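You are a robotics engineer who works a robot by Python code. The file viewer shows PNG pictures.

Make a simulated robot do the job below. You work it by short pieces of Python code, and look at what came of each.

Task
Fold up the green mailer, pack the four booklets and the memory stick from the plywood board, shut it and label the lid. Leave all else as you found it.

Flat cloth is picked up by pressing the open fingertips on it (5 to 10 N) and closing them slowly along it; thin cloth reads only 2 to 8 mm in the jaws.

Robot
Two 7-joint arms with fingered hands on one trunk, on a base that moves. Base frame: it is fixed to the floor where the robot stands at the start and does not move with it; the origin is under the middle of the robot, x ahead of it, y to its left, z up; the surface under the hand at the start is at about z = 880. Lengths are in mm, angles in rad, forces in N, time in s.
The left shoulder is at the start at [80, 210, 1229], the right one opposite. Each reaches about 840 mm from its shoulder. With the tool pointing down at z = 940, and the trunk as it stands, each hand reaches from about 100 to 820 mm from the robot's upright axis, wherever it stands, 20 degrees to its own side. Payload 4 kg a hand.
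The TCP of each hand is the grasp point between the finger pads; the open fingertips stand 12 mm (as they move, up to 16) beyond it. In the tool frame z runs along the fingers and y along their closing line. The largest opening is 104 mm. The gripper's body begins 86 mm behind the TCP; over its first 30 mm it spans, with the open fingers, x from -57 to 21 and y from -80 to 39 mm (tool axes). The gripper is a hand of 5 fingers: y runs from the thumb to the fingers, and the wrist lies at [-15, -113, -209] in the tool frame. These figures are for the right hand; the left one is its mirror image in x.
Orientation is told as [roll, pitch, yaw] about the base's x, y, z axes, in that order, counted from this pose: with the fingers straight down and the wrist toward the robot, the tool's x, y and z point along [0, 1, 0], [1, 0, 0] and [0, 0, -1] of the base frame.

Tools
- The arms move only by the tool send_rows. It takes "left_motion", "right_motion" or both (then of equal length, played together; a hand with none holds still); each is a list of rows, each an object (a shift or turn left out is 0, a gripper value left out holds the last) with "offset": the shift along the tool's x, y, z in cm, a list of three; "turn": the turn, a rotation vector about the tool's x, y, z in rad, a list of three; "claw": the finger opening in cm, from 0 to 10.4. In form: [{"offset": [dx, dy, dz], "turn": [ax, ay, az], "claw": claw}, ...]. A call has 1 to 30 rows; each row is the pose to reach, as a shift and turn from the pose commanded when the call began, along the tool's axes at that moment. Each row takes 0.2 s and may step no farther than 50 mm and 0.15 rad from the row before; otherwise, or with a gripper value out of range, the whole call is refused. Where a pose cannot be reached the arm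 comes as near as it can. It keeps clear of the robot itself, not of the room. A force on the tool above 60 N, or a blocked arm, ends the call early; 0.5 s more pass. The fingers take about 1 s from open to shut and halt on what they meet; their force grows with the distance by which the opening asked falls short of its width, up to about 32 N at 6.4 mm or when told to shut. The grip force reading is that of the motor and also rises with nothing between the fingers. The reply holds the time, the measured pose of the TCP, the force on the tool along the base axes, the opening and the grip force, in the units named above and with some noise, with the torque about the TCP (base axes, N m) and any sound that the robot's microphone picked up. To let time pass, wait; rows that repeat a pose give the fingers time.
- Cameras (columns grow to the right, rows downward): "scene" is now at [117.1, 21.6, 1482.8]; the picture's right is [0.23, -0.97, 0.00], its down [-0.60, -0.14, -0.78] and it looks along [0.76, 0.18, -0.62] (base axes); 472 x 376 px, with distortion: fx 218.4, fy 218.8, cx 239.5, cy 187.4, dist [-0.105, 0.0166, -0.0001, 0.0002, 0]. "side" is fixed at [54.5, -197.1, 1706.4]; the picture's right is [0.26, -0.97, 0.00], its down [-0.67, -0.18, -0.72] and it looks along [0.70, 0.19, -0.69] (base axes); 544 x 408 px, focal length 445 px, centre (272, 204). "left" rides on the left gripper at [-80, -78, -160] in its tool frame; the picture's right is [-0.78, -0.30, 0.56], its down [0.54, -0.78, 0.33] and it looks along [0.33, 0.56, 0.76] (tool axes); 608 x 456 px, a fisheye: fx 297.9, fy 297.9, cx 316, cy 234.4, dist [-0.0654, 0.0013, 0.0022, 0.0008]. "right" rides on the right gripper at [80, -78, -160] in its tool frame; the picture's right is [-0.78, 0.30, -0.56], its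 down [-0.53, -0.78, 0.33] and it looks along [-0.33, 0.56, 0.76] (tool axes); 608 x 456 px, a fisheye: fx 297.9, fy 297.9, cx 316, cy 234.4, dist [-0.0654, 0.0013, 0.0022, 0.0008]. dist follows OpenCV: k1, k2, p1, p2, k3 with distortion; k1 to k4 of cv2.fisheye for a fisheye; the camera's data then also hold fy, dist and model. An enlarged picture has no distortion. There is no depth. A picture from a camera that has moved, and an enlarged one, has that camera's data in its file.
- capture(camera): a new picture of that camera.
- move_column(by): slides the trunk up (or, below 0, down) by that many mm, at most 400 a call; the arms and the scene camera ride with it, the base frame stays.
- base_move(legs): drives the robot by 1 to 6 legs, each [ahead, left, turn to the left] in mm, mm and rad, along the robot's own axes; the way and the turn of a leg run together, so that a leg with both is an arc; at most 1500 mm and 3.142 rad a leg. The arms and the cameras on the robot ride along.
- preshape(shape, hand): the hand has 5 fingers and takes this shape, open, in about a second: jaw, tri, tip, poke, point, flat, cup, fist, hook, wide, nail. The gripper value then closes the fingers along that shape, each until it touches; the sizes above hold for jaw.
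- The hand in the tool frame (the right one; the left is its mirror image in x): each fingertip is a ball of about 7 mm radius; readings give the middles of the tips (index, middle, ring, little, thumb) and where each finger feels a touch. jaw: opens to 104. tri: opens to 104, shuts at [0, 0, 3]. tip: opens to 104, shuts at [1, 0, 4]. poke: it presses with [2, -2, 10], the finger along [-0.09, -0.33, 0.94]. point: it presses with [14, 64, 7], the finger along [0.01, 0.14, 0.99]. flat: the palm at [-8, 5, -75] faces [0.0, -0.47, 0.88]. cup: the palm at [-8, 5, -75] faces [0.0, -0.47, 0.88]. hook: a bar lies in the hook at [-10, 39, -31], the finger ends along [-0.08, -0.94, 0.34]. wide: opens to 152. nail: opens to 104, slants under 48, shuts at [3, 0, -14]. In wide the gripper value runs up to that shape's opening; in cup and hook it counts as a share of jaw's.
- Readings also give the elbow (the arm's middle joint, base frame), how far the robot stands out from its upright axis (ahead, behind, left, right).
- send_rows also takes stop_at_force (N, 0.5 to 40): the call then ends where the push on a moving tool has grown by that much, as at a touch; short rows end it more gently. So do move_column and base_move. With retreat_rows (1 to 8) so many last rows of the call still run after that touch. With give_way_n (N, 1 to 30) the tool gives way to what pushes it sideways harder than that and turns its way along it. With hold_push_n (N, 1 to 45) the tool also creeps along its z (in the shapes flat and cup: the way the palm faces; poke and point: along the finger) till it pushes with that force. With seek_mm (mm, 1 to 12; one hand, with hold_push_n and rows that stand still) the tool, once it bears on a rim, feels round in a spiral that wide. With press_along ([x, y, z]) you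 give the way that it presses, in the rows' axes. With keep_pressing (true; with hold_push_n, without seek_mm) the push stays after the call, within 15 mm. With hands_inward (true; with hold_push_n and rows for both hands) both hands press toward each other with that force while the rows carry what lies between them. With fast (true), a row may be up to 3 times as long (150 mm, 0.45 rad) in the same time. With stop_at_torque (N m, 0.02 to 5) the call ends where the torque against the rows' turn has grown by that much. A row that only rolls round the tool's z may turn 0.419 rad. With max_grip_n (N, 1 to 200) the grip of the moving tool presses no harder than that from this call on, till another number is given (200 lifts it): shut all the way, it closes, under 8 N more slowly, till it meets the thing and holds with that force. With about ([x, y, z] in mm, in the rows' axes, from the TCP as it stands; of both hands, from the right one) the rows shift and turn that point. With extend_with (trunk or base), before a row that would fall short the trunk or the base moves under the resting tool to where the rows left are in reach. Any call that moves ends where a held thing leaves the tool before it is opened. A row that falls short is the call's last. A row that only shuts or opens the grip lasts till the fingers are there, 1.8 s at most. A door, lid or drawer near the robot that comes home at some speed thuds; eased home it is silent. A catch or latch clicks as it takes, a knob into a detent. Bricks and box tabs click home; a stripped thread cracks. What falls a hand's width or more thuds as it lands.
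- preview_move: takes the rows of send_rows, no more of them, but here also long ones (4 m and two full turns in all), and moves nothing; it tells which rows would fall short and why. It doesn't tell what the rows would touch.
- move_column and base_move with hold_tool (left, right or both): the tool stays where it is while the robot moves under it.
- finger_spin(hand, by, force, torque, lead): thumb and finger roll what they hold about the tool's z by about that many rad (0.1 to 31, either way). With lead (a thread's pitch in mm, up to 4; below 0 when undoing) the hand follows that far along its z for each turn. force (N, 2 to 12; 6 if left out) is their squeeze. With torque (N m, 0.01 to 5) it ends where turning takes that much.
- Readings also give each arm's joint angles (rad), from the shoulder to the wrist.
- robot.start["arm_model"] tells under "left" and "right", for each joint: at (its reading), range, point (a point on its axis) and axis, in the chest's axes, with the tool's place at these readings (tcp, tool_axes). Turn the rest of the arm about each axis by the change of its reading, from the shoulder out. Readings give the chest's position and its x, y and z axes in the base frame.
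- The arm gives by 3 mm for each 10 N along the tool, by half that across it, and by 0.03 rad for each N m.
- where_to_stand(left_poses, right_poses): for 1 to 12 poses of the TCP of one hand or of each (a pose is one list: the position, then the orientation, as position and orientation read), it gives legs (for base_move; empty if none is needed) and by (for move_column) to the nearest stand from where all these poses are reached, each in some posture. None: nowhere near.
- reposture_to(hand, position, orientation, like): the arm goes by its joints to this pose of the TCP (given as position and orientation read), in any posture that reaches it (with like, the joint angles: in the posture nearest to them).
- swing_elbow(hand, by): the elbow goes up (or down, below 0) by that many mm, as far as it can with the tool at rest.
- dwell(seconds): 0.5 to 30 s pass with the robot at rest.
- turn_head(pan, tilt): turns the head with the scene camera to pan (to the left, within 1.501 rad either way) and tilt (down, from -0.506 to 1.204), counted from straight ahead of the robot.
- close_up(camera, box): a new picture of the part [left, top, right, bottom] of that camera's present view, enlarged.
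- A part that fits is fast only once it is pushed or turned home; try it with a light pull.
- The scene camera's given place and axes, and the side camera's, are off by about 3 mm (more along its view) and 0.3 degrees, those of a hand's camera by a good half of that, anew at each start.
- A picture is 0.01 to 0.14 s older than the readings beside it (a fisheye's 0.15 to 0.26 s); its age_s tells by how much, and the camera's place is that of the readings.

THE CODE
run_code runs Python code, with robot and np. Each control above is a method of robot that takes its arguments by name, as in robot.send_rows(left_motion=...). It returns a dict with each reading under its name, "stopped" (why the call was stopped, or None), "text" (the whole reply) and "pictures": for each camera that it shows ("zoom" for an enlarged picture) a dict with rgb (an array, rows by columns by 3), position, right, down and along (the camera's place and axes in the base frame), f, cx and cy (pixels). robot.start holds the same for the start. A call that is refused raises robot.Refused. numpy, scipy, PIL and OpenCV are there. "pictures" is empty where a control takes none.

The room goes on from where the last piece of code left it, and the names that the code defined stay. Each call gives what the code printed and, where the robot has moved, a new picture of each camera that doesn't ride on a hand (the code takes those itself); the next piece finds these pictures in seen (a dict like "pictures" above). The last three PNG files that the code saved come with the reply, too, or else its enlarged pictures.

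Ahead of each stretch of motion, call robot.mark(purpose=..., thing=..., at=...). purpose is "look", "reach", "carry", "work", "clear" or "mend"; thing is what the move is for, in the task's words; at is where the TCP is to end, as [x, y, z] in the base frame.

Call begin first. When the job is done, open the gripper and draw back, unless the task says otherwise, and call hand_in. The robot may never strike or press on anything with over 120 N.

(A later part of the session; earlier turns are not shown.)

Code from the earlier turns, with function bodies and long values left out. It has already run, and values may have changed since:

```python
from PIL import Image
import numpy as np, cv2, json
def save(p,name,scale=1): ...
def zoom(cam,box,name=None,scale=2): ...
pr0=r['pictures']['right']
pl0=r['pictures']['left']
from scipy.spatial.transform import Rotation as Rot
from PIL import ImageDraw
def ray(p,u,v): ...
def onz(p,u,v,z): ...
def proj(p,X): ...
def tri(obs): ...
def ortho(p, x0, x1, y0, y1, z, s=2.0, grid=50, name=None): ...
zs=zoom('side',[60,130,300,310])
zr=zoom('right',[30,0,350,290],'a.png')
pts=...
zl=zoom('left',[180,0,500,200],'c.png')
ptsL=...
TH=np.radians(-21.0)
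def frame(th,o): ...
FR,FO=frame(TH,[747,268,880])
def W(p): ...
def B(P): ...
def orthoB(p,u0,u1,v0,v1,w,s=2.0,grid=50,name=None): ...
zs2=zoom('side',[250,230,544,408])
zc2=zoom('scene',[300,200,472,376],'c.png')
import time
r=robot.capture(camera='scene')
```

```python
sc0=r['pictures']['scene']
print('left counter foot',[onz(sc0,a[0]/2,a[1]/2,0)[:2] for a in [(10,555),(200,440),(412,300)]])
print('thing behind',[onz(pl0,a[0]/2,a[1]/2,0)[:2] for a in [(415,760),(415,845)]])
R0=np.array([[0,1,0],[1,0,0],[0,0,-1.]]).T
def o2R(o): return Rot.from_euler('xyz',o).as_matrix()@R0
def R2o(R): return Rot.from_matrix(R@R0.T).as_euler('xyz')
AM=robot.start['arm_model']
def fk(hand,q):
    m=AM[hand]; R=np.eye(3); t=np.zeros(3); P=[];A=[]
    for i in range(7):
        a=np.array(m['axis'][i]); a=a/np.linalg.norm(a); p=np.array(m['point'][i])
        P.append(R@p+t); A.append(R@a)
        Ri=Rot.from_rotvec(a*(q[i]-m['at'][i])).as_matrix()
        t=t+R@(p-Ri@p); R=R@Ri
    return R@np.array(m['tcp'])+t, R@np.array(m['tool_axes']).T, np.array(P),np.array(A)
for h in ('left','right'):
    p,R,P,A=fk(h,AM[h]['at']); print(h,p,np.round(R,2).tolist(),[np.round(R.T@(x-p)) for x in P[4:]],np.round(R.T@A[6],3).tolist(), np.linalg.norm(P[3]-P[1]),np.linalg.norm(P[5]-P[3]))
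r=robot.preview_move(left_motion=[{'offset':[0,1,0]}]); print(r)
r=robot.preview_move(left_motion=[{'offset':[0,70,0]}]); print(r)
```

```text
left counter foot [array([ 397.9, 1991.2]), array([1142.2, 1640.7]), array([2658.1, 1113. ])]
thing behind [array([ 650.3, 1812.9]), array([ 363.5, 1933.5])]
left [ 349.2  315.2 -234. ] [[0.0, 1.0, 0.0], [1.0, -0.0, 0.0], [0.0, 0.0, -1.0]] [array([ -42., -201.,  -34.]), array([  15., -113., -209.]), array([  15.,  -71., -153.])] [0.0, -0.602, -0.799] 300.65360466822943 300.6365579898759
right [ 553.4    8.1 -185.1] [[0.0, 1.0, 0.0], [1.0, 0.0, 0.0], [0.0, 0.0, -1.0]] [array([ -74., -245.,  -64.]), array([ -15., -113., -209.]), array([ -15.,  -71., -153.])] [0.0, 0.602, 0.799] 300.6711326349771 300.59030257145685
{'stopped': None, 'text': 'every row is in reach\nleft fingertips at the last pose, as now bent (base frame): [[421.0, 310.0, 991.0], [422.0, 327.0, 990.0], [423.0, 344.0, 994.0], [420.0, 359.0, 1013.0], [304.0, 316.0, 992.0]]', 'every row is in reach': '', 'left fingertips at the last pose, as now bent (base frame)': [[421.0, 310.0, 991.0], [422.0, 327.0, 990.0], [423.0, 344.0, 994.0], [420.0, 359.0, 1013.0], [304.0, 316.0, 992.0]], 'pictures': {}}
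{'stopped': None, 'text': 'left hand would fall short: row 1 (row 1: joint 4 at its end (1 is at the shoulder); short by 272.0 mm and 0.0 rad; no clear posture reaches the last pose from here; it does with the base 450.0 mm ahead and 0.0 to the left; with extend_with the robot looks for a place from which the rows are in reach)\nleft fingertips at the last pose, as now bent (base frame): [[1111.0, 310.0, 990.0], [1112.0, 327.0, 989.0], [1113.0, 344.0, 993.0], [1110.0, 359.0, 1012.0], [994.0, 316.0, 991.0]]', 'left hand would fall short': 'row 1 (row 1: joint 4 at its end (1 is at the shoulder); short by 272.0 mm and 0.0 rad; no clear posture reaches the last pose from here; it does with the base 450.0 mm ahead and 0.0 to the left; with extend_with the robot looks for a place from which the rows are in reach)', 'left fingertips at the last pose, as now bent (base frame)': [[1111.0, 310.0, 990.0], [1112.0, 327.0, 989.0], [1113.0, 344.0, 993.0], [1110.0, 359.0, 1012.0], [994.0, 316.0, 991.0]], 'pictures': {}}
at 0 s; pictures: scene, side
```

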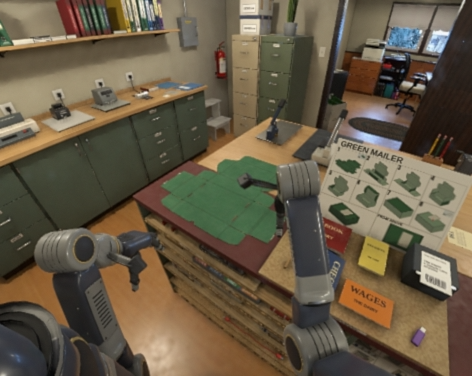

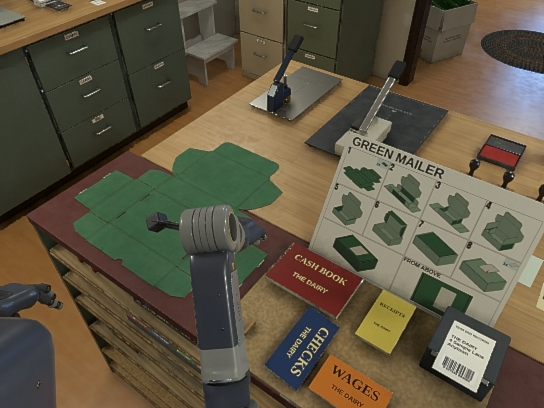

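```python
from scipy.optimize import least_squares
from scipy.spatial.transform import Slerp
from scipy.interpolate import PchipInterpolator, CubicSpline
def Rb(yaw=0,tilt=0,roll=0):
    # orientation in the box frame, degrees; tilt>0 swings the fingers toward the finger side (forward)
    return Rot.from_euler('z',yaw,degrees=True).as_matrix()@Rot.from_euler('y',-tilt,degrees=True).as_matrix()@Rot.from_euler('x',roll,degrees=True).as_matrix()@R0
def ik(hand,p,R,q0=None,wreg=3.0):
    lo,hi=np.array(AM[hand]['range']).T
    s=1 if hand=='left' else -1
    qn=np.array([0.6*s,0.7,0,1.5,0,-1.2,0]) if q0 is None else np.clip(q0,lo+1e-3,hi-1e-3)
    def res(q):
        pp,RR,_,_=fk(hand,q)
        return np.r_[pp-p,200*Rot.from_matrix(RR@R.T).as_rotvec(),wreg*(q-qn)]
    s=least_squares(res,qn,bounds=(lo,hi))
    return s.x,np.linalg.norm(s.fun[:3]),np.linalg.norm(s.fun[3:6])/200
def test(hand,p,R,ch):
    q,e,ea=ik(hand,np.array(p,float)-ch,R); _,_,P,_=fk(hand,q)
    return f"{hand} {p} err {e:.0f} {ea:.2f} q {np.round(q,2).tolist()} elbow {np.round(P[3]+ch)} wrist {np.round(P[5]+ch)}"
for dz in (0,100,180):
    ch=np.array([-475,0,350+dz]); print('dz',dz)
    for h,p,R in [('right',[0,-60,12],Rb(70,0)),('left',[-140,70,5],Rb(0,0)),('left',[-35,70,50],Rb(0,0)),('left',[0,260,5],Rb(-90,0)),('left',[0,100,50],Rb(-90,0)),('left',[240,160,5],Rb(-70,35)),('left',[90,100,100],Rb(-90,50)),('left',[0,100,260],Rb(-30,30))]:
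        print(test(h,p,R,ch))
```

```text
dz 0
right [0, -60, 12] err 0 0.00 q [-0.2, 0.46, 0.13, 1.57, 0.53, -1.71, -0.99] elbow [-286. -185.   72.] wrist [ -25. -172.  221.]
left [-140, 70, 5] err 0 0.00 q [0.01, -0.2, -0.64, 2.21, -0.46, -1.48, 0.5] elbow [-473.  220.   60.] wrist [-253.   85.  214.]
left [-35, 70, 50] err 0 0.00 q [-0.04, 0.29, -0.49, 1.99, -0.18, -1.68, 0.47] elbow [-329.  216.   58.] wrist [-148.   85.  259.]
left [0, 260, 5] err 0 0.00 q [0.51, 0.66, -0.21, 1.24, 0.82, -2.0, -1.61] elbow [-252.  294.  102.] wrist [ 15. 373. 214.]
left [0, 100, 50] err 0 0.00 q [0.22, 0.65, -0.31, 1.45, 0.89, -1.89, -1.16] elbow [-237.  251.  100.] wrist [ 15. 213. 259.]
left [240, 160, 5] err 20 0.11 q [0.24, 1.17, 0.64, 0.03, 0.68, -1.27, -1.92] elbow [-132.  262.  219.] wrist [140. 348. 126.]
left [90, 100, 100] err 0 0.00 q [0.1, 0.89, 0.43, 0.65, 1.16, -1.92, -1.66] elbow [-175.  223.  149.] wrist [105. 333. 148.]
left [0, 100, 260] err 0 0.00 q [0.27, 0.63, -0.28, 2.22, 0.59, -1.62, -0.04] elbow [-244.  258.   97.] wrist [-168.  214.  384.]
dz 100
right [0, -60, 12] err 0 0.00 q [-0.22, 0.34, 0.16, 1.37, 0.53, -1.44, -1.15] elbow [-319. -190.  161.] wrist [ -25. -172.  221.]
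left [-140, 70, 5] err 0 0.00 q [0.12, -0.39, -0.59, 1.95, -0.5, -1.04, 0.5] elbow [-527.  205.  179.] wrist [-253.   85.  214.]
left [-35, 70, 50] err 0 0.00 q [0.04, 0.07, -0.52, 1.82, -0.26, -1.3, 0.49] elbow [-394.  219.  150.] wrist [-148.   85.  259.]
left [0, 260, 5] err 0 0.00 q [0.48, 0.57, -0.19, 1.03, 0.72, -1.78, -1.82] elbow [-270.  280.  188.] wrist [ 15. 373. 214.]
left [0, 100, 50] err 0 0.00 q [0.22, 0.5, -0.32, 1.29, 0.8, -1.68, -1.37] elbow [-273.  244.  179.] wrist [ 15. 213. 259.]
left [240, 160, 5] err 41 0.22 q [0.22, 1.03, 0.66, 0.03, 0.71, -1.12, -2.08] elbow [-152.  252.  283.] wrist [107. 329. 150.]
left [90, 100, 100] err 1 0.00 q [0.22, 1.02, 0.67, 0.06, 0.75, -1.77, -2.1] elbow [-154.  251.  280.] wrist [104. 333. 148.]
left [0, 100, 260] err 0 0.00 q [0.32, 0.2, -0.32, 2.19, 0.53, -1.28, -0.32] elbow [-359.  228.  153.] wrist [-168.  214.  385.]
dz 180
right [0, -60, 12] err 0 0.00 q [-0.22, 0.32, 0.17, 1.13, 0.57, -1.22, -1.31] elbow [-324. -191.  239.] wrist [ -25. -172.  221.]
left [-140, 70, 5] err 0 0.00 q [0.23, -0.41, -0.59, 1.69, -0.55, -0.76, 0.54] elbow [-531.  190.  262.] wrist [-253.   85.  214.]
left [-35, 70, 50] err 0 0.00 q [0.07, -0.01, -0.53, 1.6, -0.32, -1.03, 0.54] elbow [-416.  218.  231.] wrist [-148.   85.  259.]
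left [0, 260, 5] err 0 0.00 q [0.43, 0.58, -0.11, 0.74, 0.66, -1.57, -2.0] elbow [-263.  272.  269.] wrist [ 15. 373. 214.]
left [0, 100, 50] err 0 0.00 q [0.19, 0.46, -0.29, 1.08, 0.77, -1.49, -1.54] elbow [-285.  236.  253.] wrist [ 15. 213. 259.]
left [240, 160, 5] err 65 0.31 q [0.2, 0.93, 0.68, 0.03, 0.74, -0.98, -2.2] elbow [-168.  242.  339.] wrist [ 77. 310. 179.]
left [90, 100, 100] err 19 0.11 q [0.23, 0.92, 0.67, 0.03, 0.72, -1.64, -2.23] elbow [-172.  250.  337.] wrist [ 70. 326. 175.]
left [0, 100, 260] err 0 0.00 q [0.31, -0.03, -0.28, 2.07, 0.6, -1.02, -0.58] elbow [-426.  206.  231.] wrist [-168.  214.  385.]
at 0 s; pictures: none, as the robot has not moved
```

```python
LAST={}
def keep(r,show=True):
    global LAST
    LAST.update({k:v for k,v in r.items() if k not in('pictures',)})
    if show: status(r)
    return r
def status(r=None):
    r=r or LAST
    s=f"t={r.get('time_s')} stopped={r.get('stopped')}"
    for h in ('left','right'):
        if h+'_position' in r:
            p=B(r[h+'_position']); R=FR.T@o2R(r[h+'_orientation']); e=np.degrees(R2o(R))
            s+=f"\n {h[0].upper()} p={p} rpy={e} F={FR.T@np.array(r[h+'_wrist_force'])} w={r[h+'_width']} g={r[h+'_gripper_force']} q={np.round(r[h+'_joint angles'],2).tolist()} elb={np.round(B(r[h+'_elbow']))}"
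    known=set(robot.start.keys())
    for k,v in r.items():
        if k not in known: s+=f"\n  * {k}: {v}"
    print(s)
tgt=W([-475,0,0])[:2]; th=TH
V=np.array([[np.sin(th),-(1-np.cos(th))],[1-np.cos(th),np.sin(th)]])/th
leg=np.linalg.solve(V,tgt); print(tgt,leg)
for t in np.linspace(0,1,5):
    a=th*t+1e-9; pos=np.array([[np.sin(a),-(1-np.cos(a))],[1-np.cos(a),np.sin(a)]])/a@(leg*t); print(B([*pos,0])[:2])
robot.mark(purpose='reach',thing='green mailer',at=W([82,10,231]).tolist())
keep(robot.move_column(by=70),False)
r=keep(robot.base_move(legs=[[float(leg[0]),float(leg[1]),float(th)]])); print(r['text'])
r=keep(robot.turn_head(pan=0.0,tilt=0.98))
print(B([*r['robot x, y, heading'][:2],0]),np.degrees(r['robot x, y, heading'][2]),B(r['chest position']))
```

```text
[303.5 438.2] [219.8 488.9]
[-601.3 -517.9]
[-587.7 -384.6]
[-562.  -253.1]
[-524.3 -124.6]
[-475.    0.]
t=5.1 stopped=None
 L p=[-122.4  311.7  182.9] rpy=[-0.1  0.1  0.3] F=[-0.2 -0.1 -0.5] w=103.8 g=0.1 q=[0.79, 0.28, -0.15, 2.33, 0.45, -2.01, -0.32] elb=[-352.  250.  124.]
 R p=[ 83.6   5.3 231.7] rpy=[-0.2  0.1  0.3] F=[ 0.3 -0.1  0.1] w=103.7 g=0.1 q=[-0.6, 0.89, 0.12, 1.48, -0.39, -1.75, 0.3] elb=[-212.  -91.  218.]
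time_s: 5.1
left_position: [744.4, 602.9, 1062.9]
left_orientation: [-0.001, 0.001, -0.362]
left_wrist_force: [-0.2, 0.0, -0.5]
left_moment: [-0.02, 0.0, -0.03]
left_width: 103.8
left_gripper_force: 0.1
left_shape: jaw
left_fingertips: [[-5.8, 57.6, 2.5], [10.2, 59.5, 4.5], [28.7, 60.0, -0.1], [43.1, 56.9, -18.4], [0.2, -58.5, 2.0]]
left_joint angles: [0.789, 0.279, -0.147, 2.328, 0.454, -2.014, -0.316]
left_elbow: [508.1, 627.6, 1004.4]
right_position: [826.9, 243.0, 1111.7]
right_orientation: [-0.003, 0.001, -0.361]
right_wrist_force: [0.2, -0.2, 0.1]
right_moment: [-0.01, 0.02, -0.02]
right_width: 103.7
right_gripper_force: 0.1
right_shape: jaw
right_fingertips: [[5.5, 57.7, 2.9], [-11.0, 59.2, 3.7], [-28.1, 59.6, -0.4], [-43.1, 58.3, -18.6], [0.3, -59.1, 2.2]]
right_joint angles: [-0.597, 0.89, 0.122, 1.478, -0.391, -1.752, 0.297]
right_elbow: [516.5, 258.7, 1097.9]
trunk travel left (down, up): [-674.0, 166.0]
robot x, y, heading: [303.9, 431.7, -0.363]
stands out: [634.0, 270.0, 380.0, 298.0]
chest position: [304.6, 430.3, 1298.4]
chest axes: [[0.9352, -0.3542, -0.0023], [0.3542, 0.9352, -0.0012], [0.0025, 0.0003, 1.0]]
head pan, tilt: [0.234, 0.667]
t=6.3 stopped=None
 L p=[-122.5  311.6  182.8] rpy=[-0.1  0.1  0.3] F=[0.2 0.3 1. ] w=103.8 g=0.1 q=[0.79, 0.28, -0.15, 2.33, 0.45, -2.01, -0.32] elb=[-352.  250.  124.]
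 R p=[ 83.5   5.1 231.6] rpy=[-0.2  0.1  0.3] F=[ 0.4 -0.  -0.4] w=103.7 g=0.1 q=[-0.6, 0.89, 0.12, 1.48, -0.39, -1.75, 0.3] elb=[-212.  -91.  218.]
[-472.4   -5.9 -880. ] -20.798367963248882 [-471.2   -7.2  418.4]
at 6 s; pictures: scene, side
```

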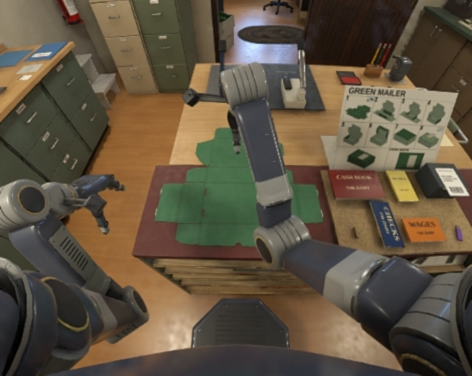

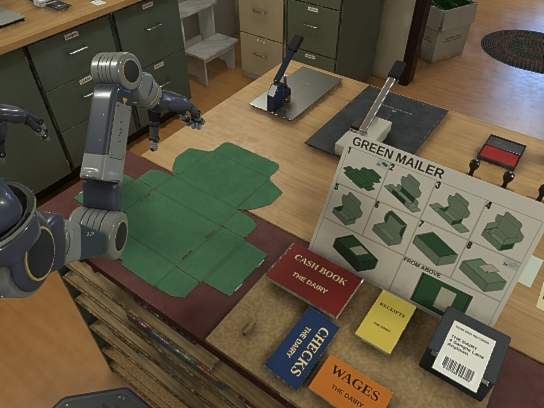

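```python
def cap(cam,name=None,scale=2):
    p=robot.capture(camera=cam)['pictures'][cam]
    if name: save(p,name,scale)
    return p
pr=cap('right'); pl=cap('left')
I1=orthoB(pr,-220,400,-340,360,3,s=1.5); I2=orthoB(pl,-220,400,-340,360,3,s=1.5)
I1.save('a.png'); I2.save('b.png')
def cmdpose(hand):
    # commanded pose, read from the preview's fingertip places (nothing moves)
    key=hand+' fingertips at the last pose, as now bent (base frame)'
    def tips(off):
        r=robot.preview_move(**{hand+'_motion':[{'offset':list(off)}]}); return np.array(r[key])
    T=np.array(LAST[hand+'_fingertips'])
    t0=tips([0,0,0])
    cols=[(tips(np.eye(3)[i]*100)-t0).mean(0)/1000 for i in range(2)]
    R=np.stack([cols[0],cols[1],np.cross(*cols)],1); U,_,Vt=np.linalg.svd(R); R=U@Vt
    p=(t0-(R@T.T).T).mean(0)
    return p,R
t=time.time()
for h in ('left','right'):
    p,R=cmdpose(h); print(h,B(p),np.round(np.degrees(R2o(FR.T@R)),2).tolist())
print(time.time()-t)
```

```text
left [-123.4  310.3  183.3] [-0.07, 0.05, 0.26]
right [ 82.1   4.2 232. ] [-0.11, 0.06, 0.28]
6.121273517608643
at 6 s; pictures: scene, side, a.png, b.png
```

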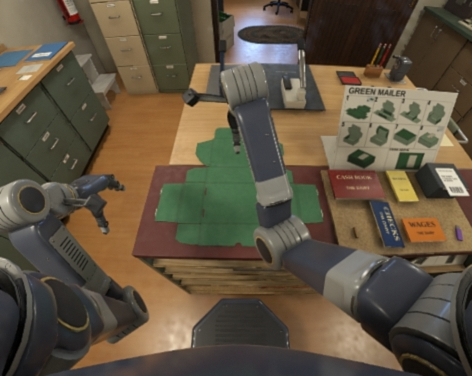

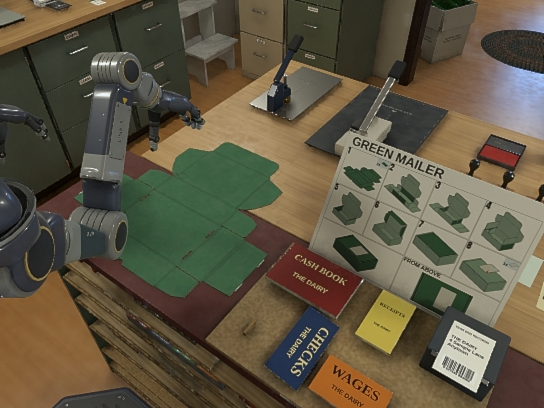

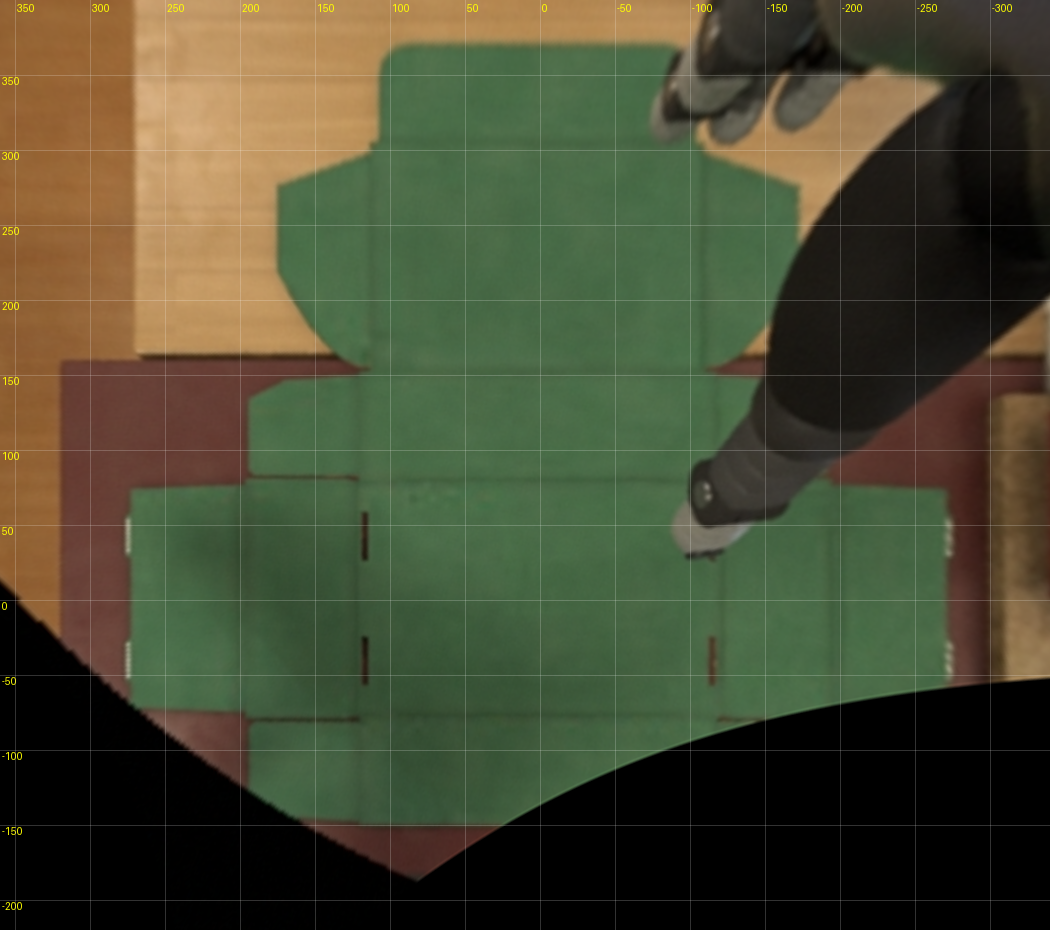

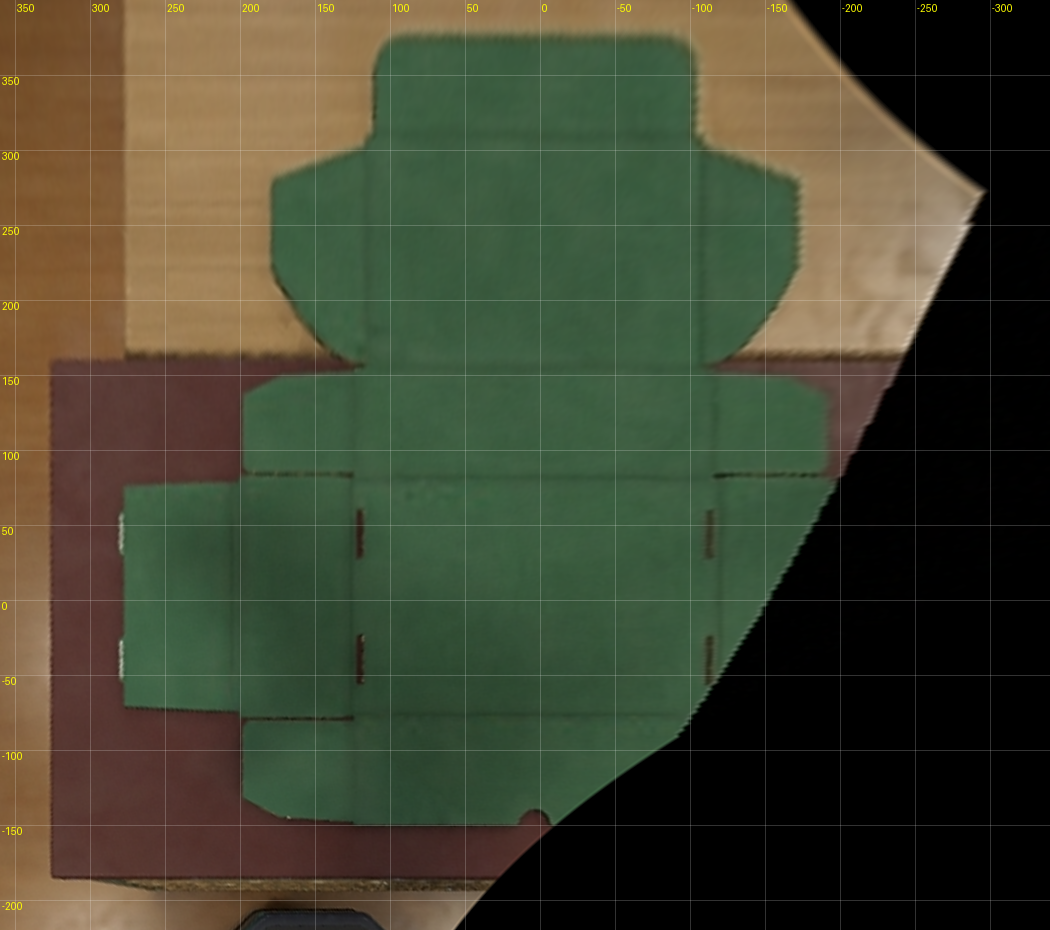

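```python
from scipy.spatial.transform import RotationSpline
CMD={}; CLAW={'left':10.4,'right':10.4}
def meas(h): return B(LAST[h+'_position']), FR.T@o2R(LAST[h+'_orientation'])
def force(h): return FR.T@np.array(LAST[h+'_wrist_force'])
def sync(h,comp=True):
    p,R=meas(h)
    if comp:
        f=R.T@force(h)
        if np.linalg.norm(f)>2: p=p-R@(f*np.array([.15,.15,.3]))
    CMD[h]=(p,R)
def syncp(h):
    p,R=cmdpose(h); CMD[h]=(B(p)+BIAS[h],FR.T@R)
BIAS={}
for h in ('left','right'):
    p,R=cmdpose(h); BIAS[h]=meas(h)[0]-B(p); CMD[h]=(meas(h)[0],FR.T@R)
def curve(h,wps,start=None):
    p0,R0_=start or CMD[h]
    Ps=[p0];Rs=[R0_];Cs=[CLAW[h]]
    for w in wps:
        Ps.append(np.array(w[0],float)); Rs.append(Rs[-1] if len(w)<2 or w[1] is None else w[1]); Cs.append(Cs[-1] if len(w)<3 or w[2] is None else w[2])
    d=[max(np.linalg.norm(Ps[i+1]-Ps[i]),300*Rot.from_matrix(Rs[i+1]@Rs[i].T).magnitude(),1.0) for i in range(len(Ps)-1)]
    s=np.r_[0,np.cumsum(d)]; L=s[-1]; s=s/L
    fp=PchipInterpolator(s,np.array(Ps)); fc=PchipInterpolator(s,np.array(Cs))
    if len(Ps)>2:
        rv=np.array([Rot.from_matrix(R@Rs[0].T).as_rotvec() for R in Rs]); frv=PchipInterpolator(s,rv)
        fr=lambda t: Rot.from_rotvec(frv(t)).as_matrix()@Rs[0]
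    else:
        sl=Slerp(s,Rot.from_matrix(np.array(Rs))); fr=lambda t: sl(t).as_matrix()
    return (lambda t:(fp(t),fr(t),float(fc(t)))),L
def ease(n,a=0.22):
    t=(np.arange(n)+0.5)/n; v=np.minimum(1,np.minimum(t/a,(1-t)/a)*0.8+0.2); s=np.cumsum(v); return np.clip(s/s[-1],0,1)
def plan(L=None,R=None,v=36,n=None,hold=0,lin=False):
    cs={h:curve(h,w) for h,w in (('left',L),('right',R)) if w}
    N=n or max(2,int(np.ceil(max(c[1] for c in cs.values())/v*(1 if lin else 1.2))))
    while True:
        ts=np.linspace(0,1,N+1)[1:] if lin else ease(N)
        out={h:[c[0](t) for t in ts] for h,c in cs.items()}; ok=True
        for h,ps in out.items():
            pp,RR=CMD[h]
            for p,Rm,_ in ps:
                if np.linalg.norm(p-pp)>49 or Rot.from_matrix(Rm@RR.T).magnitude()>0.147: ok=False
                pp,RR=p,Rm
        if ok: break
        N+=1
    for h in out: out[h]+= [out[h][-1]]*hold
    return out
def rows_of(h,ps):
    p0,Rm0=CMD[h]; rows=[]
    for p,Rm,c in ps:
        row={'offset':(Rm0.T@(p-p0)/10).tolist(),'turn':Rot.from_matrix(Rm0.T@Rm).as_rotvec().tolist()}
        if c is not None: row['claw']=float(max(0,c))
        rows.append(row)
    return rows
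def prev(pl_):
    k=1+(len(next(iter(pl_.values())))-1)//30
    r=robot.preview_move(**{h+'_motion':rows_of(h,ps[::-1][::k][::-1]) for h,ps in pl_.items()})
    t=[l for l in r['text'].split('\n') if 'fingertips' not in l]; print('preview:',' | '.join(t)); return 'every row is in reach' in r['text']
def run(pl_,show=True,**kw):
    n=len(next(iter(pl_.values())))
    for i in range(0,n,30):
        r=robot.send_rows(**{h+'_motion':rows_of(h,ps[i:i+30]) for h,ps in pl_.items()},**kw); keep(r,False)
        for h,ps in pl_.items():
            e=ps[i:i+30][-1]; CMD[h]=(np.array(e[0]),e[1])
            if e[2] is not None: CLAW[h]=e[2]
            if r['stopped'] or 'hold_push_n' in kw or 'give_way_n' in kw or 'short' in r['text']: syncp(h)
        if r['stopped']: break
    if show: status(r)
    return r
def go(L=None,R=None,v=36,n=None,hold=0,lin=False,check=True,show=True,**kw):
    pl_=plan(L,R,v,n,hold,lin)
    if check and not prev(pl_): raise RuntimeError('out of reach')
    return run(pl_,show,**kw)
def mark(purpose,thing,at): robot.mark(purpose=purpose,thing=thing,at=[float(x) for x in W(at)])
def tips(h):
    p,R=meas(h); return p+(R@np.array(LAST[h+'_fingertips']).T).T
mark('reach','green mailer',[-132,75,30])
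r=keep(robot.preshape(shape='nail',hand='left')); print(r['left_fingertips'])
r=go(L=[([-132,75,30],Rb(0,8),4.0)],R=[([5,-60,32],Rb(70,10),4.0)])
print(r['left_fingertips'],r['right_fingertips'])
cap('left','a.png'); cap('right','b.png')
```

```text
t=7.2 stopped=None
 L p=[-122.6  311.6  182.9] rpy=[-0.1  0.1  0.3] F=[-0.1  0.3 -0.2] w=101.8 g=0.1 q=[0.79, 0.28, -0.15, 2.33, 0.45, -2.01, -0.32] elb=[-352.  250.  124.]
 R p=[ 83.4   5.  231.6] rpy=[-0.2  0.1  0.3] F=[-0.3 -0.4  0.4] w=103.7 g=0.1 q=[-0.6, 0.89, 0.12, 1.48, -0.39, -1.75, 0.3] elb=[-212.  -91.  218.]
[[0.3, 55.8, 2.7], [8.6, -2.5, -42.8], [24.8, -5.9, -51.5], [35.9, -8.8, -56.0], [0.2, -58.5, 2.0]]
preview: every row is in reach
t=10.9 stopped=None
 L p=[-131.3   75.1   30.3] rpy=[-0.1 -8.  -0.1] F=[-0.5  1.1 -0.5] w=40.6 g=0.0 q=[0.42, -0.61, -0.74, 2.12, -0.58, -0.87, 0.25] elb=[-572.  139.  182.]
 R p=[  4.1 -60.9  33. ] rpy=[  0.1 -10.1  70. ] F=[-0.2 -0.2  0.7] w=39.8 g=0.1 q=[-0.23, 0.32, 0.26, 1.5, 0.69, -1.51, -1.18] elb=[-321. -195.  131.]
  * left joints allow a turn about the tool's z of: [2.094, 0.0]
  * right joints allow a turn about the tool's z of: [4.363, -2.443]
[[-0.9, 26.9, -13.6], [8.9, -3.7, -47.6], [25.0, -6.9, -55.6], [35.4, -7.9, -61.7], [-1.0, -28.5, -14.7]] [[5.1, 26.1, 3.3], [-10.6, 28.3, 4.8], [-27.0, 27.6, 0.1], [-42.4, 29.5, -12.6], [0.2, -28.2, 2.5]]
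at 11 s; pictures: scene, side, a.png, b.png
```

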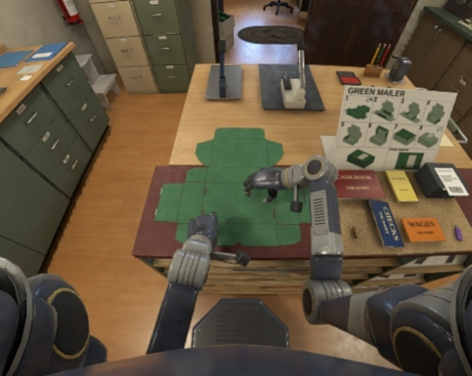

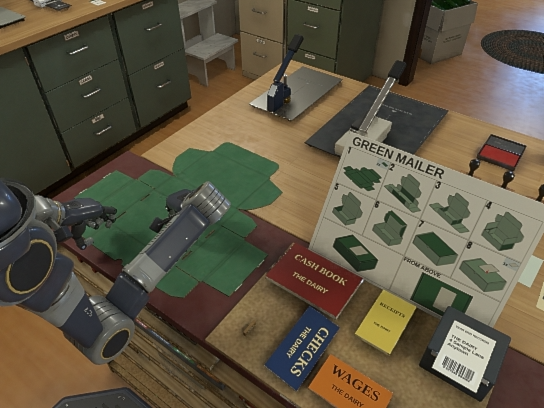

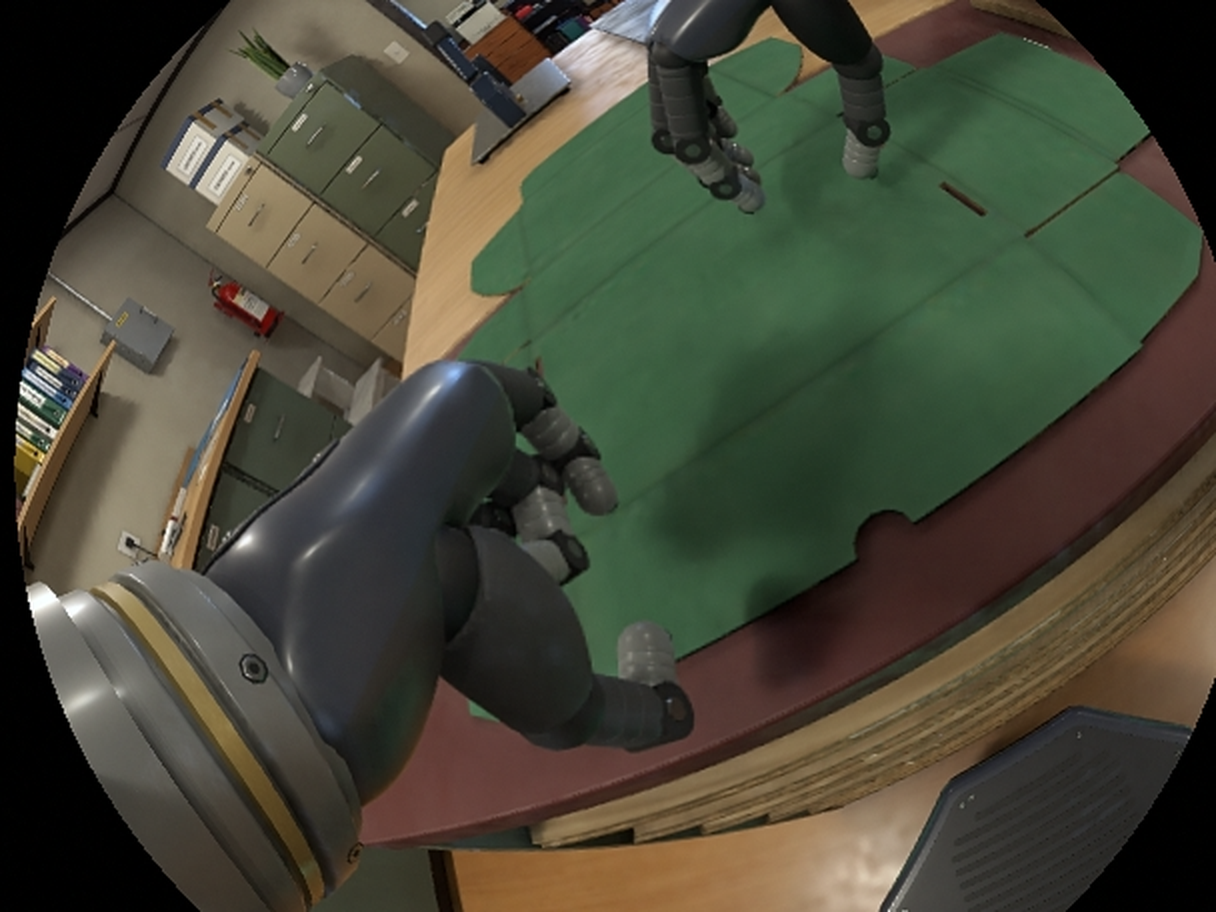

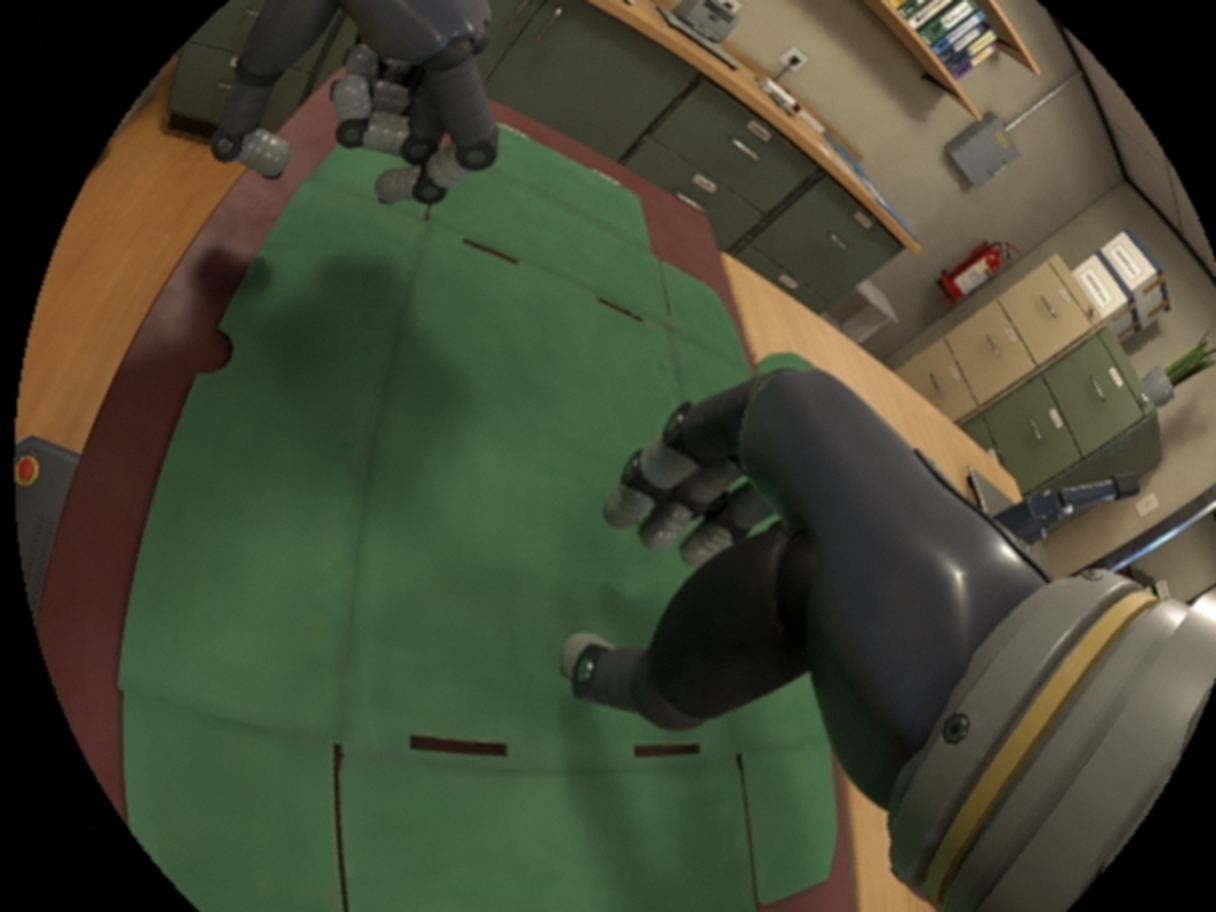

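```python
z=zoom('right',[95,35,255,115],'a.png')
print(tips('left'),tips('right'))
print(proj(z,W(tips('left')))*2)
z2=zoom('right',[100,50,155,105],'b.png'); print(proj(z2,W(tips('left')))*2, z2['f'], B(z2['position']))
```

```text
[[-106.6   74.2   47.5]
 [-141.6   84.1   76.9]
 [-145.8  100.3   84.4]
 [-147.6  110.7   90.2]
 [-161.6   74.2   40.9]] [[  8.3 -34.4  34.4]
 [ 23.8 -37.5  33.2]
 [ 38.7 -44.5  37.7]
 [ 53.1 -50.1  50.6]
 [ -5.4 -86.5  25.6]]
[[931.  867.6]
 [749.4 530.1]
 [753.4 418.1]
 [764.3 343.8]
 [546.8 699.2]]
[[1631.6 1065.8]
 [1255.   365.9]
 [1263.4  133.9]
 [1285.9  -20.3]
 [ 835.   716.5]] 1103.1 [-106.6 -132.1  176.5]
at 11 s; pictures: a.png, b.png
```

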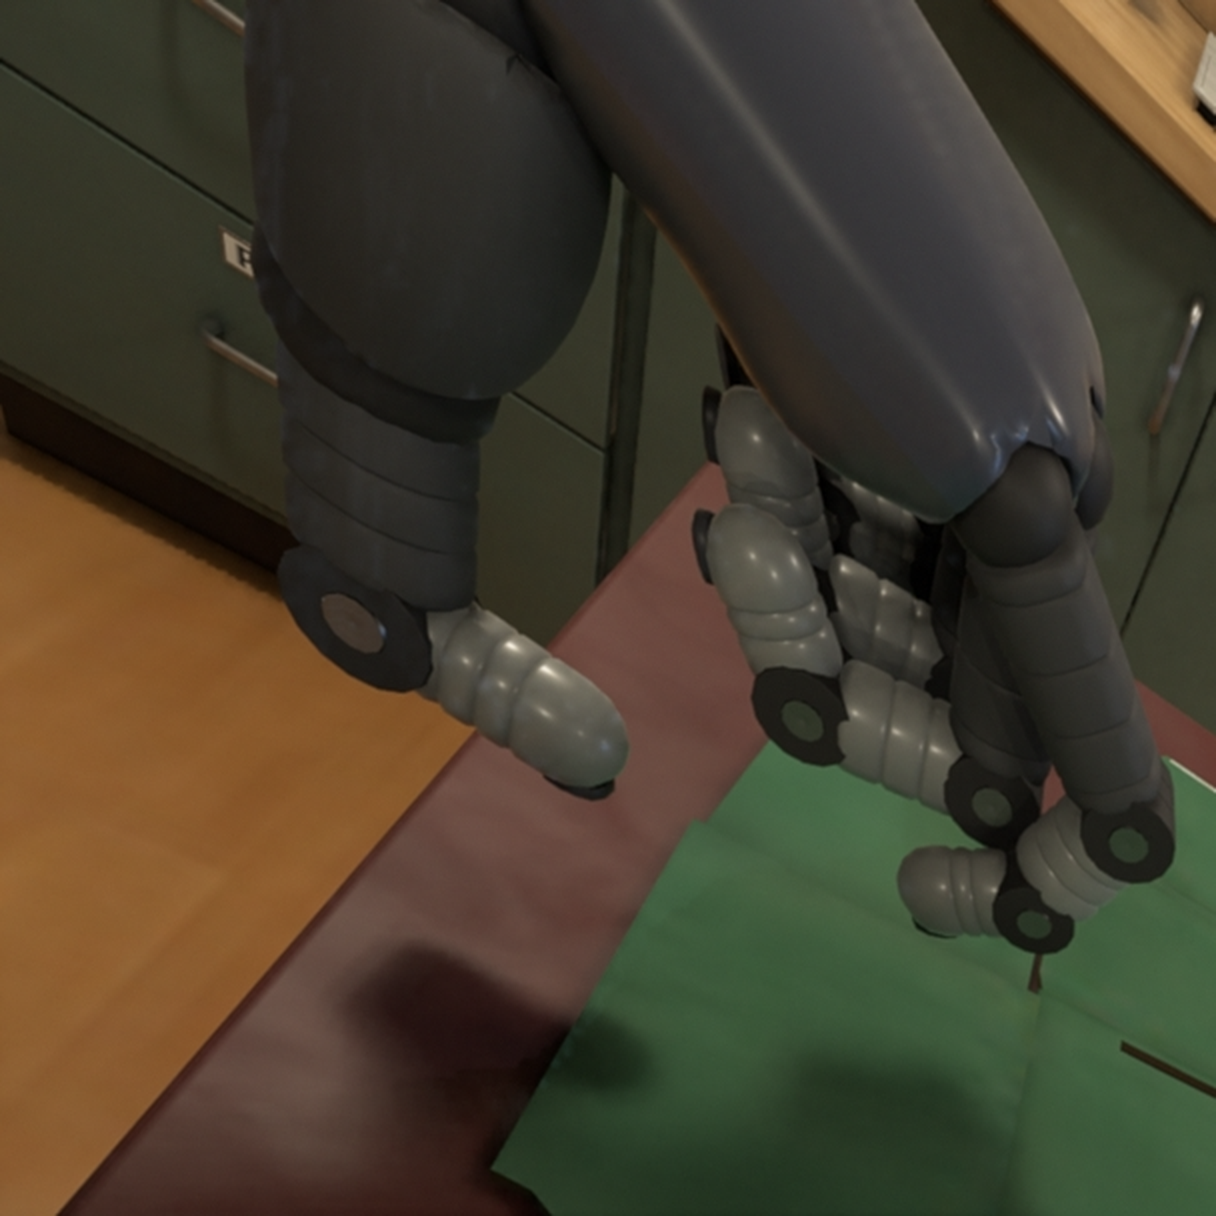

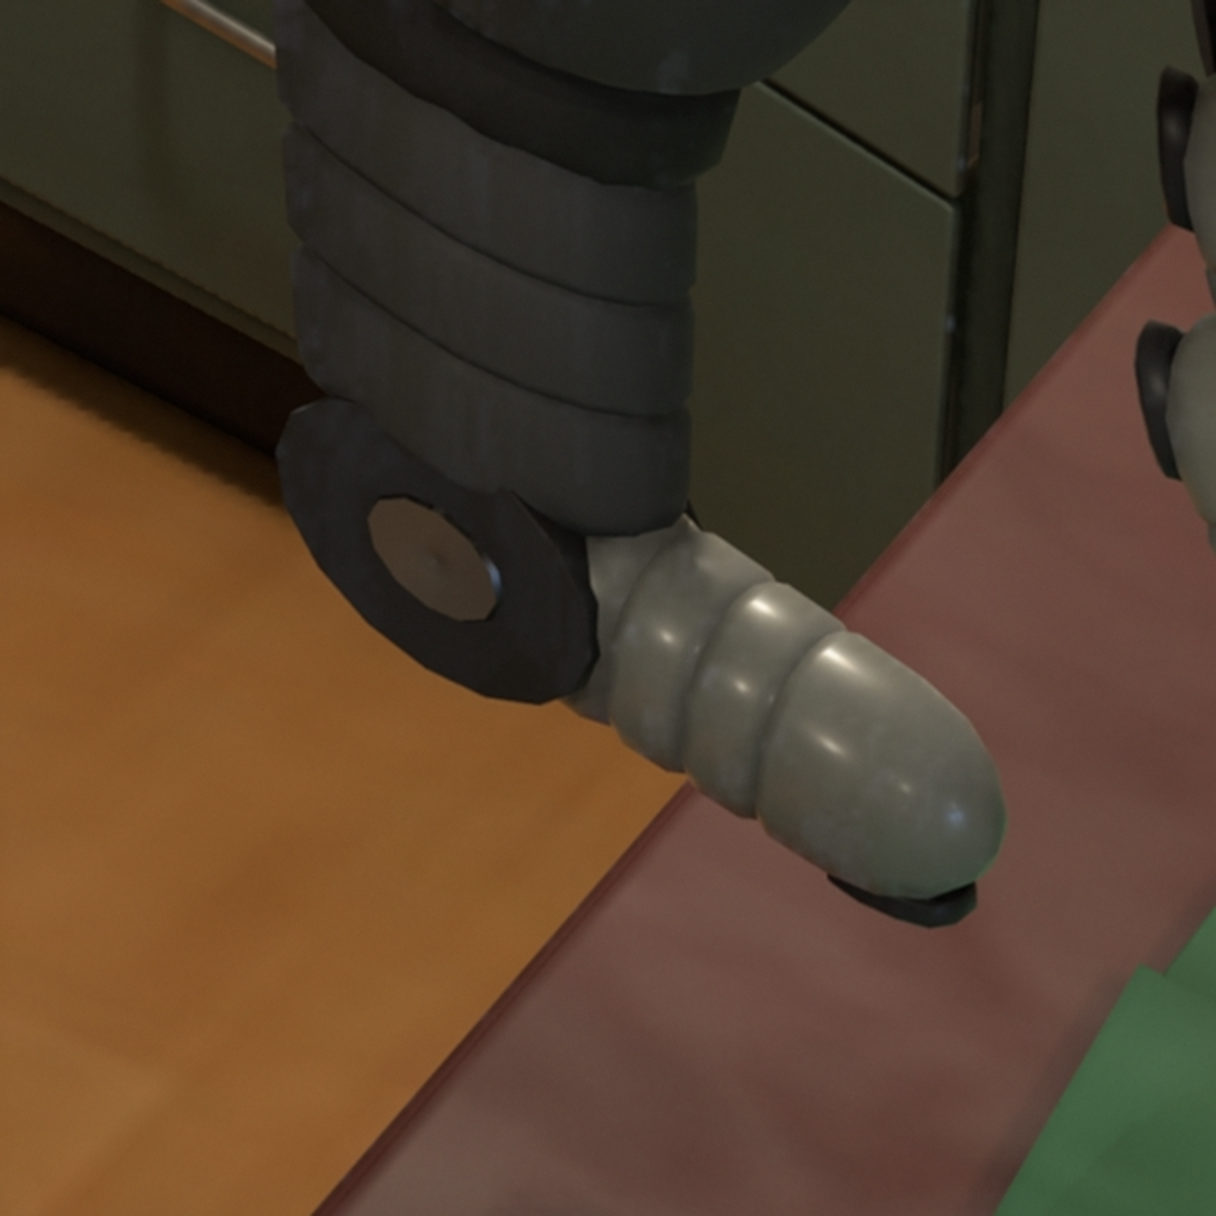

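```python
mark('work','green mailer',[5,-60,13])
r=go(R=[([5,-60,20],Rb(70,0)),([5,-60,8],Rb(70,0))],n=6,stop_at_force=4)
r=go(R=[(CMD['right'][0],None)],n=3,hold_push_n=15,keep_pressing=True,check=False); print(tips('right'))
mark('reach','green mailer front wall',[-135,75,0])
r=go(L=[([-135,75,8],None),([-135,75,-5],None)],n=9,lin=True,stop_at_force=2.5); print(tips('left'),CMD['left'][0])
z=zoom('right',[90,90,170,170],'a.png')
```

```text
preview: every row is in reach
t=13.0 stopped=stopped in row 6 (right hand): the force on the tool changed by as much as was asked; the commanded pose now lies on the row's line, as far along as the tool got
 L p=[-132.    75.9   29.6] rpy=[-0.  -8.  -0.1] F=[-0.6 -0.7  0.1] w=40.6 g=0.1 q=[0.42, -0.61, -0.74, 2.12, -0.57, -0.87, 0.25] elb=[-569.  141.  178.]
 R p=[  5.5 -60.8  15.1] rpy=[ 0.  -0.1 69.9] F=[ 0.3 -0.7  1. ] w=40.9 g=0.1 q=[-0.26, 0.36, 0.2, 1.46, 0.52, -1.52, -1.1] elb=[-310. -189.  131.]
  * right_touch: [None, [-8.0, 25.6, 12.1], None, None, None]
  * right joints allow a turn about the tool's z of: [4.014, -2.443]
  * stopped in row 6 (right hand): the force on the tool changed by as much as was asked; the commanded pose now lies on the row's line, as far along as the tool got
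t=14.1 stopped=None
 L p=[-132.5   77.3   30. ] rpy=[-0.  -8.   0.1] F=[-0.3  1.1 -0.1] w=40.6 g=0.0 q=[0.42, -0.61, -0.74, 2.12, -0.57, -0.87, 0.25] elb=[-566.  141.  181.]
 R p=[  5.5 -57.5  13.6] rpy=[-0.1 -0.9 69.9] F=[ 1.1  3.8 11.8] w=33.8 g=0.0 q=[-0.26, 0.36, 0.2, 1.44, 0.53, -1.51, -1.1] elb=[-308. -189.  133.]
  * left_mean force: [-0.04, -0.33, -0.17]
  * right_mean force: [-0.12, 0.75, 11.07]
  * right_still pressing with: 15
  * right_touch: [[10.0, 25.0, 11.5], [-6.9, 21.5, 10.9], None, None, None]
  * right joints allow a turn about the tool's z of: [4.014, -2.443]
[[  8.4 -32.5  10.9]
 [ 24.5 -39.2  10.7]
 [ 40.3 -40.8  14. ]
 [ 55.3 -44.5  26.7]
 [  0.1 -68.9  13.9]]
preview: every row is in reach
t=16.8 stopped=stopped in row 9 (left hand): the force on the tool changed by as much as was asked; the commanded pose now lies on the row's line, as far along as the tool got
 L p=[-134.1   76.    -3.7] rpy=[-0.  -8.  -0.1] F=[0.4 0.3 1. ] w=40.9 g=0.0 q=[0.4, -0.62, -0.68, 2.02, -0.57, -0.75, 0.28] elb=[-574.  141.  187.]
 R p=[  4.2 -58.4  14.7] rpy=[-0.2 -0.2 69.9] F=[ 0.8  3.7 14.2] w=42.9 g=0.0 q=[-0.26, 0.37, 0.19, 1.45, 0.51, -1.52, -1.09] elb=[-309. -189.  132.]
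  * left_touch: [None, None, None, None, [2.8, -31.2, -8.3]]
  * right_still pressing with: 15
  * right_touch: [[10.4, 28.6, 12.2], None, None, None, [2.7, -34.5, 12.2]]
  * left joints allow a turn about the tool's z of: [2.269, 0.0]
  * stopped in row 9 (left hand): the force on the tool changed by as much as was asked; the commanded pose now lies on the row's line, as far along as the tool got
[[-109.4   75.    13.5]
 [-144.4   84.9   42.9]
 [-148.6  101.    50.4]
 [-150.5  111.4   56.3]
 [-163.5   74.7    7.7]] [-134.2   76.4   -4. ]
at 17 s; pictures: scene, side, a.png
```

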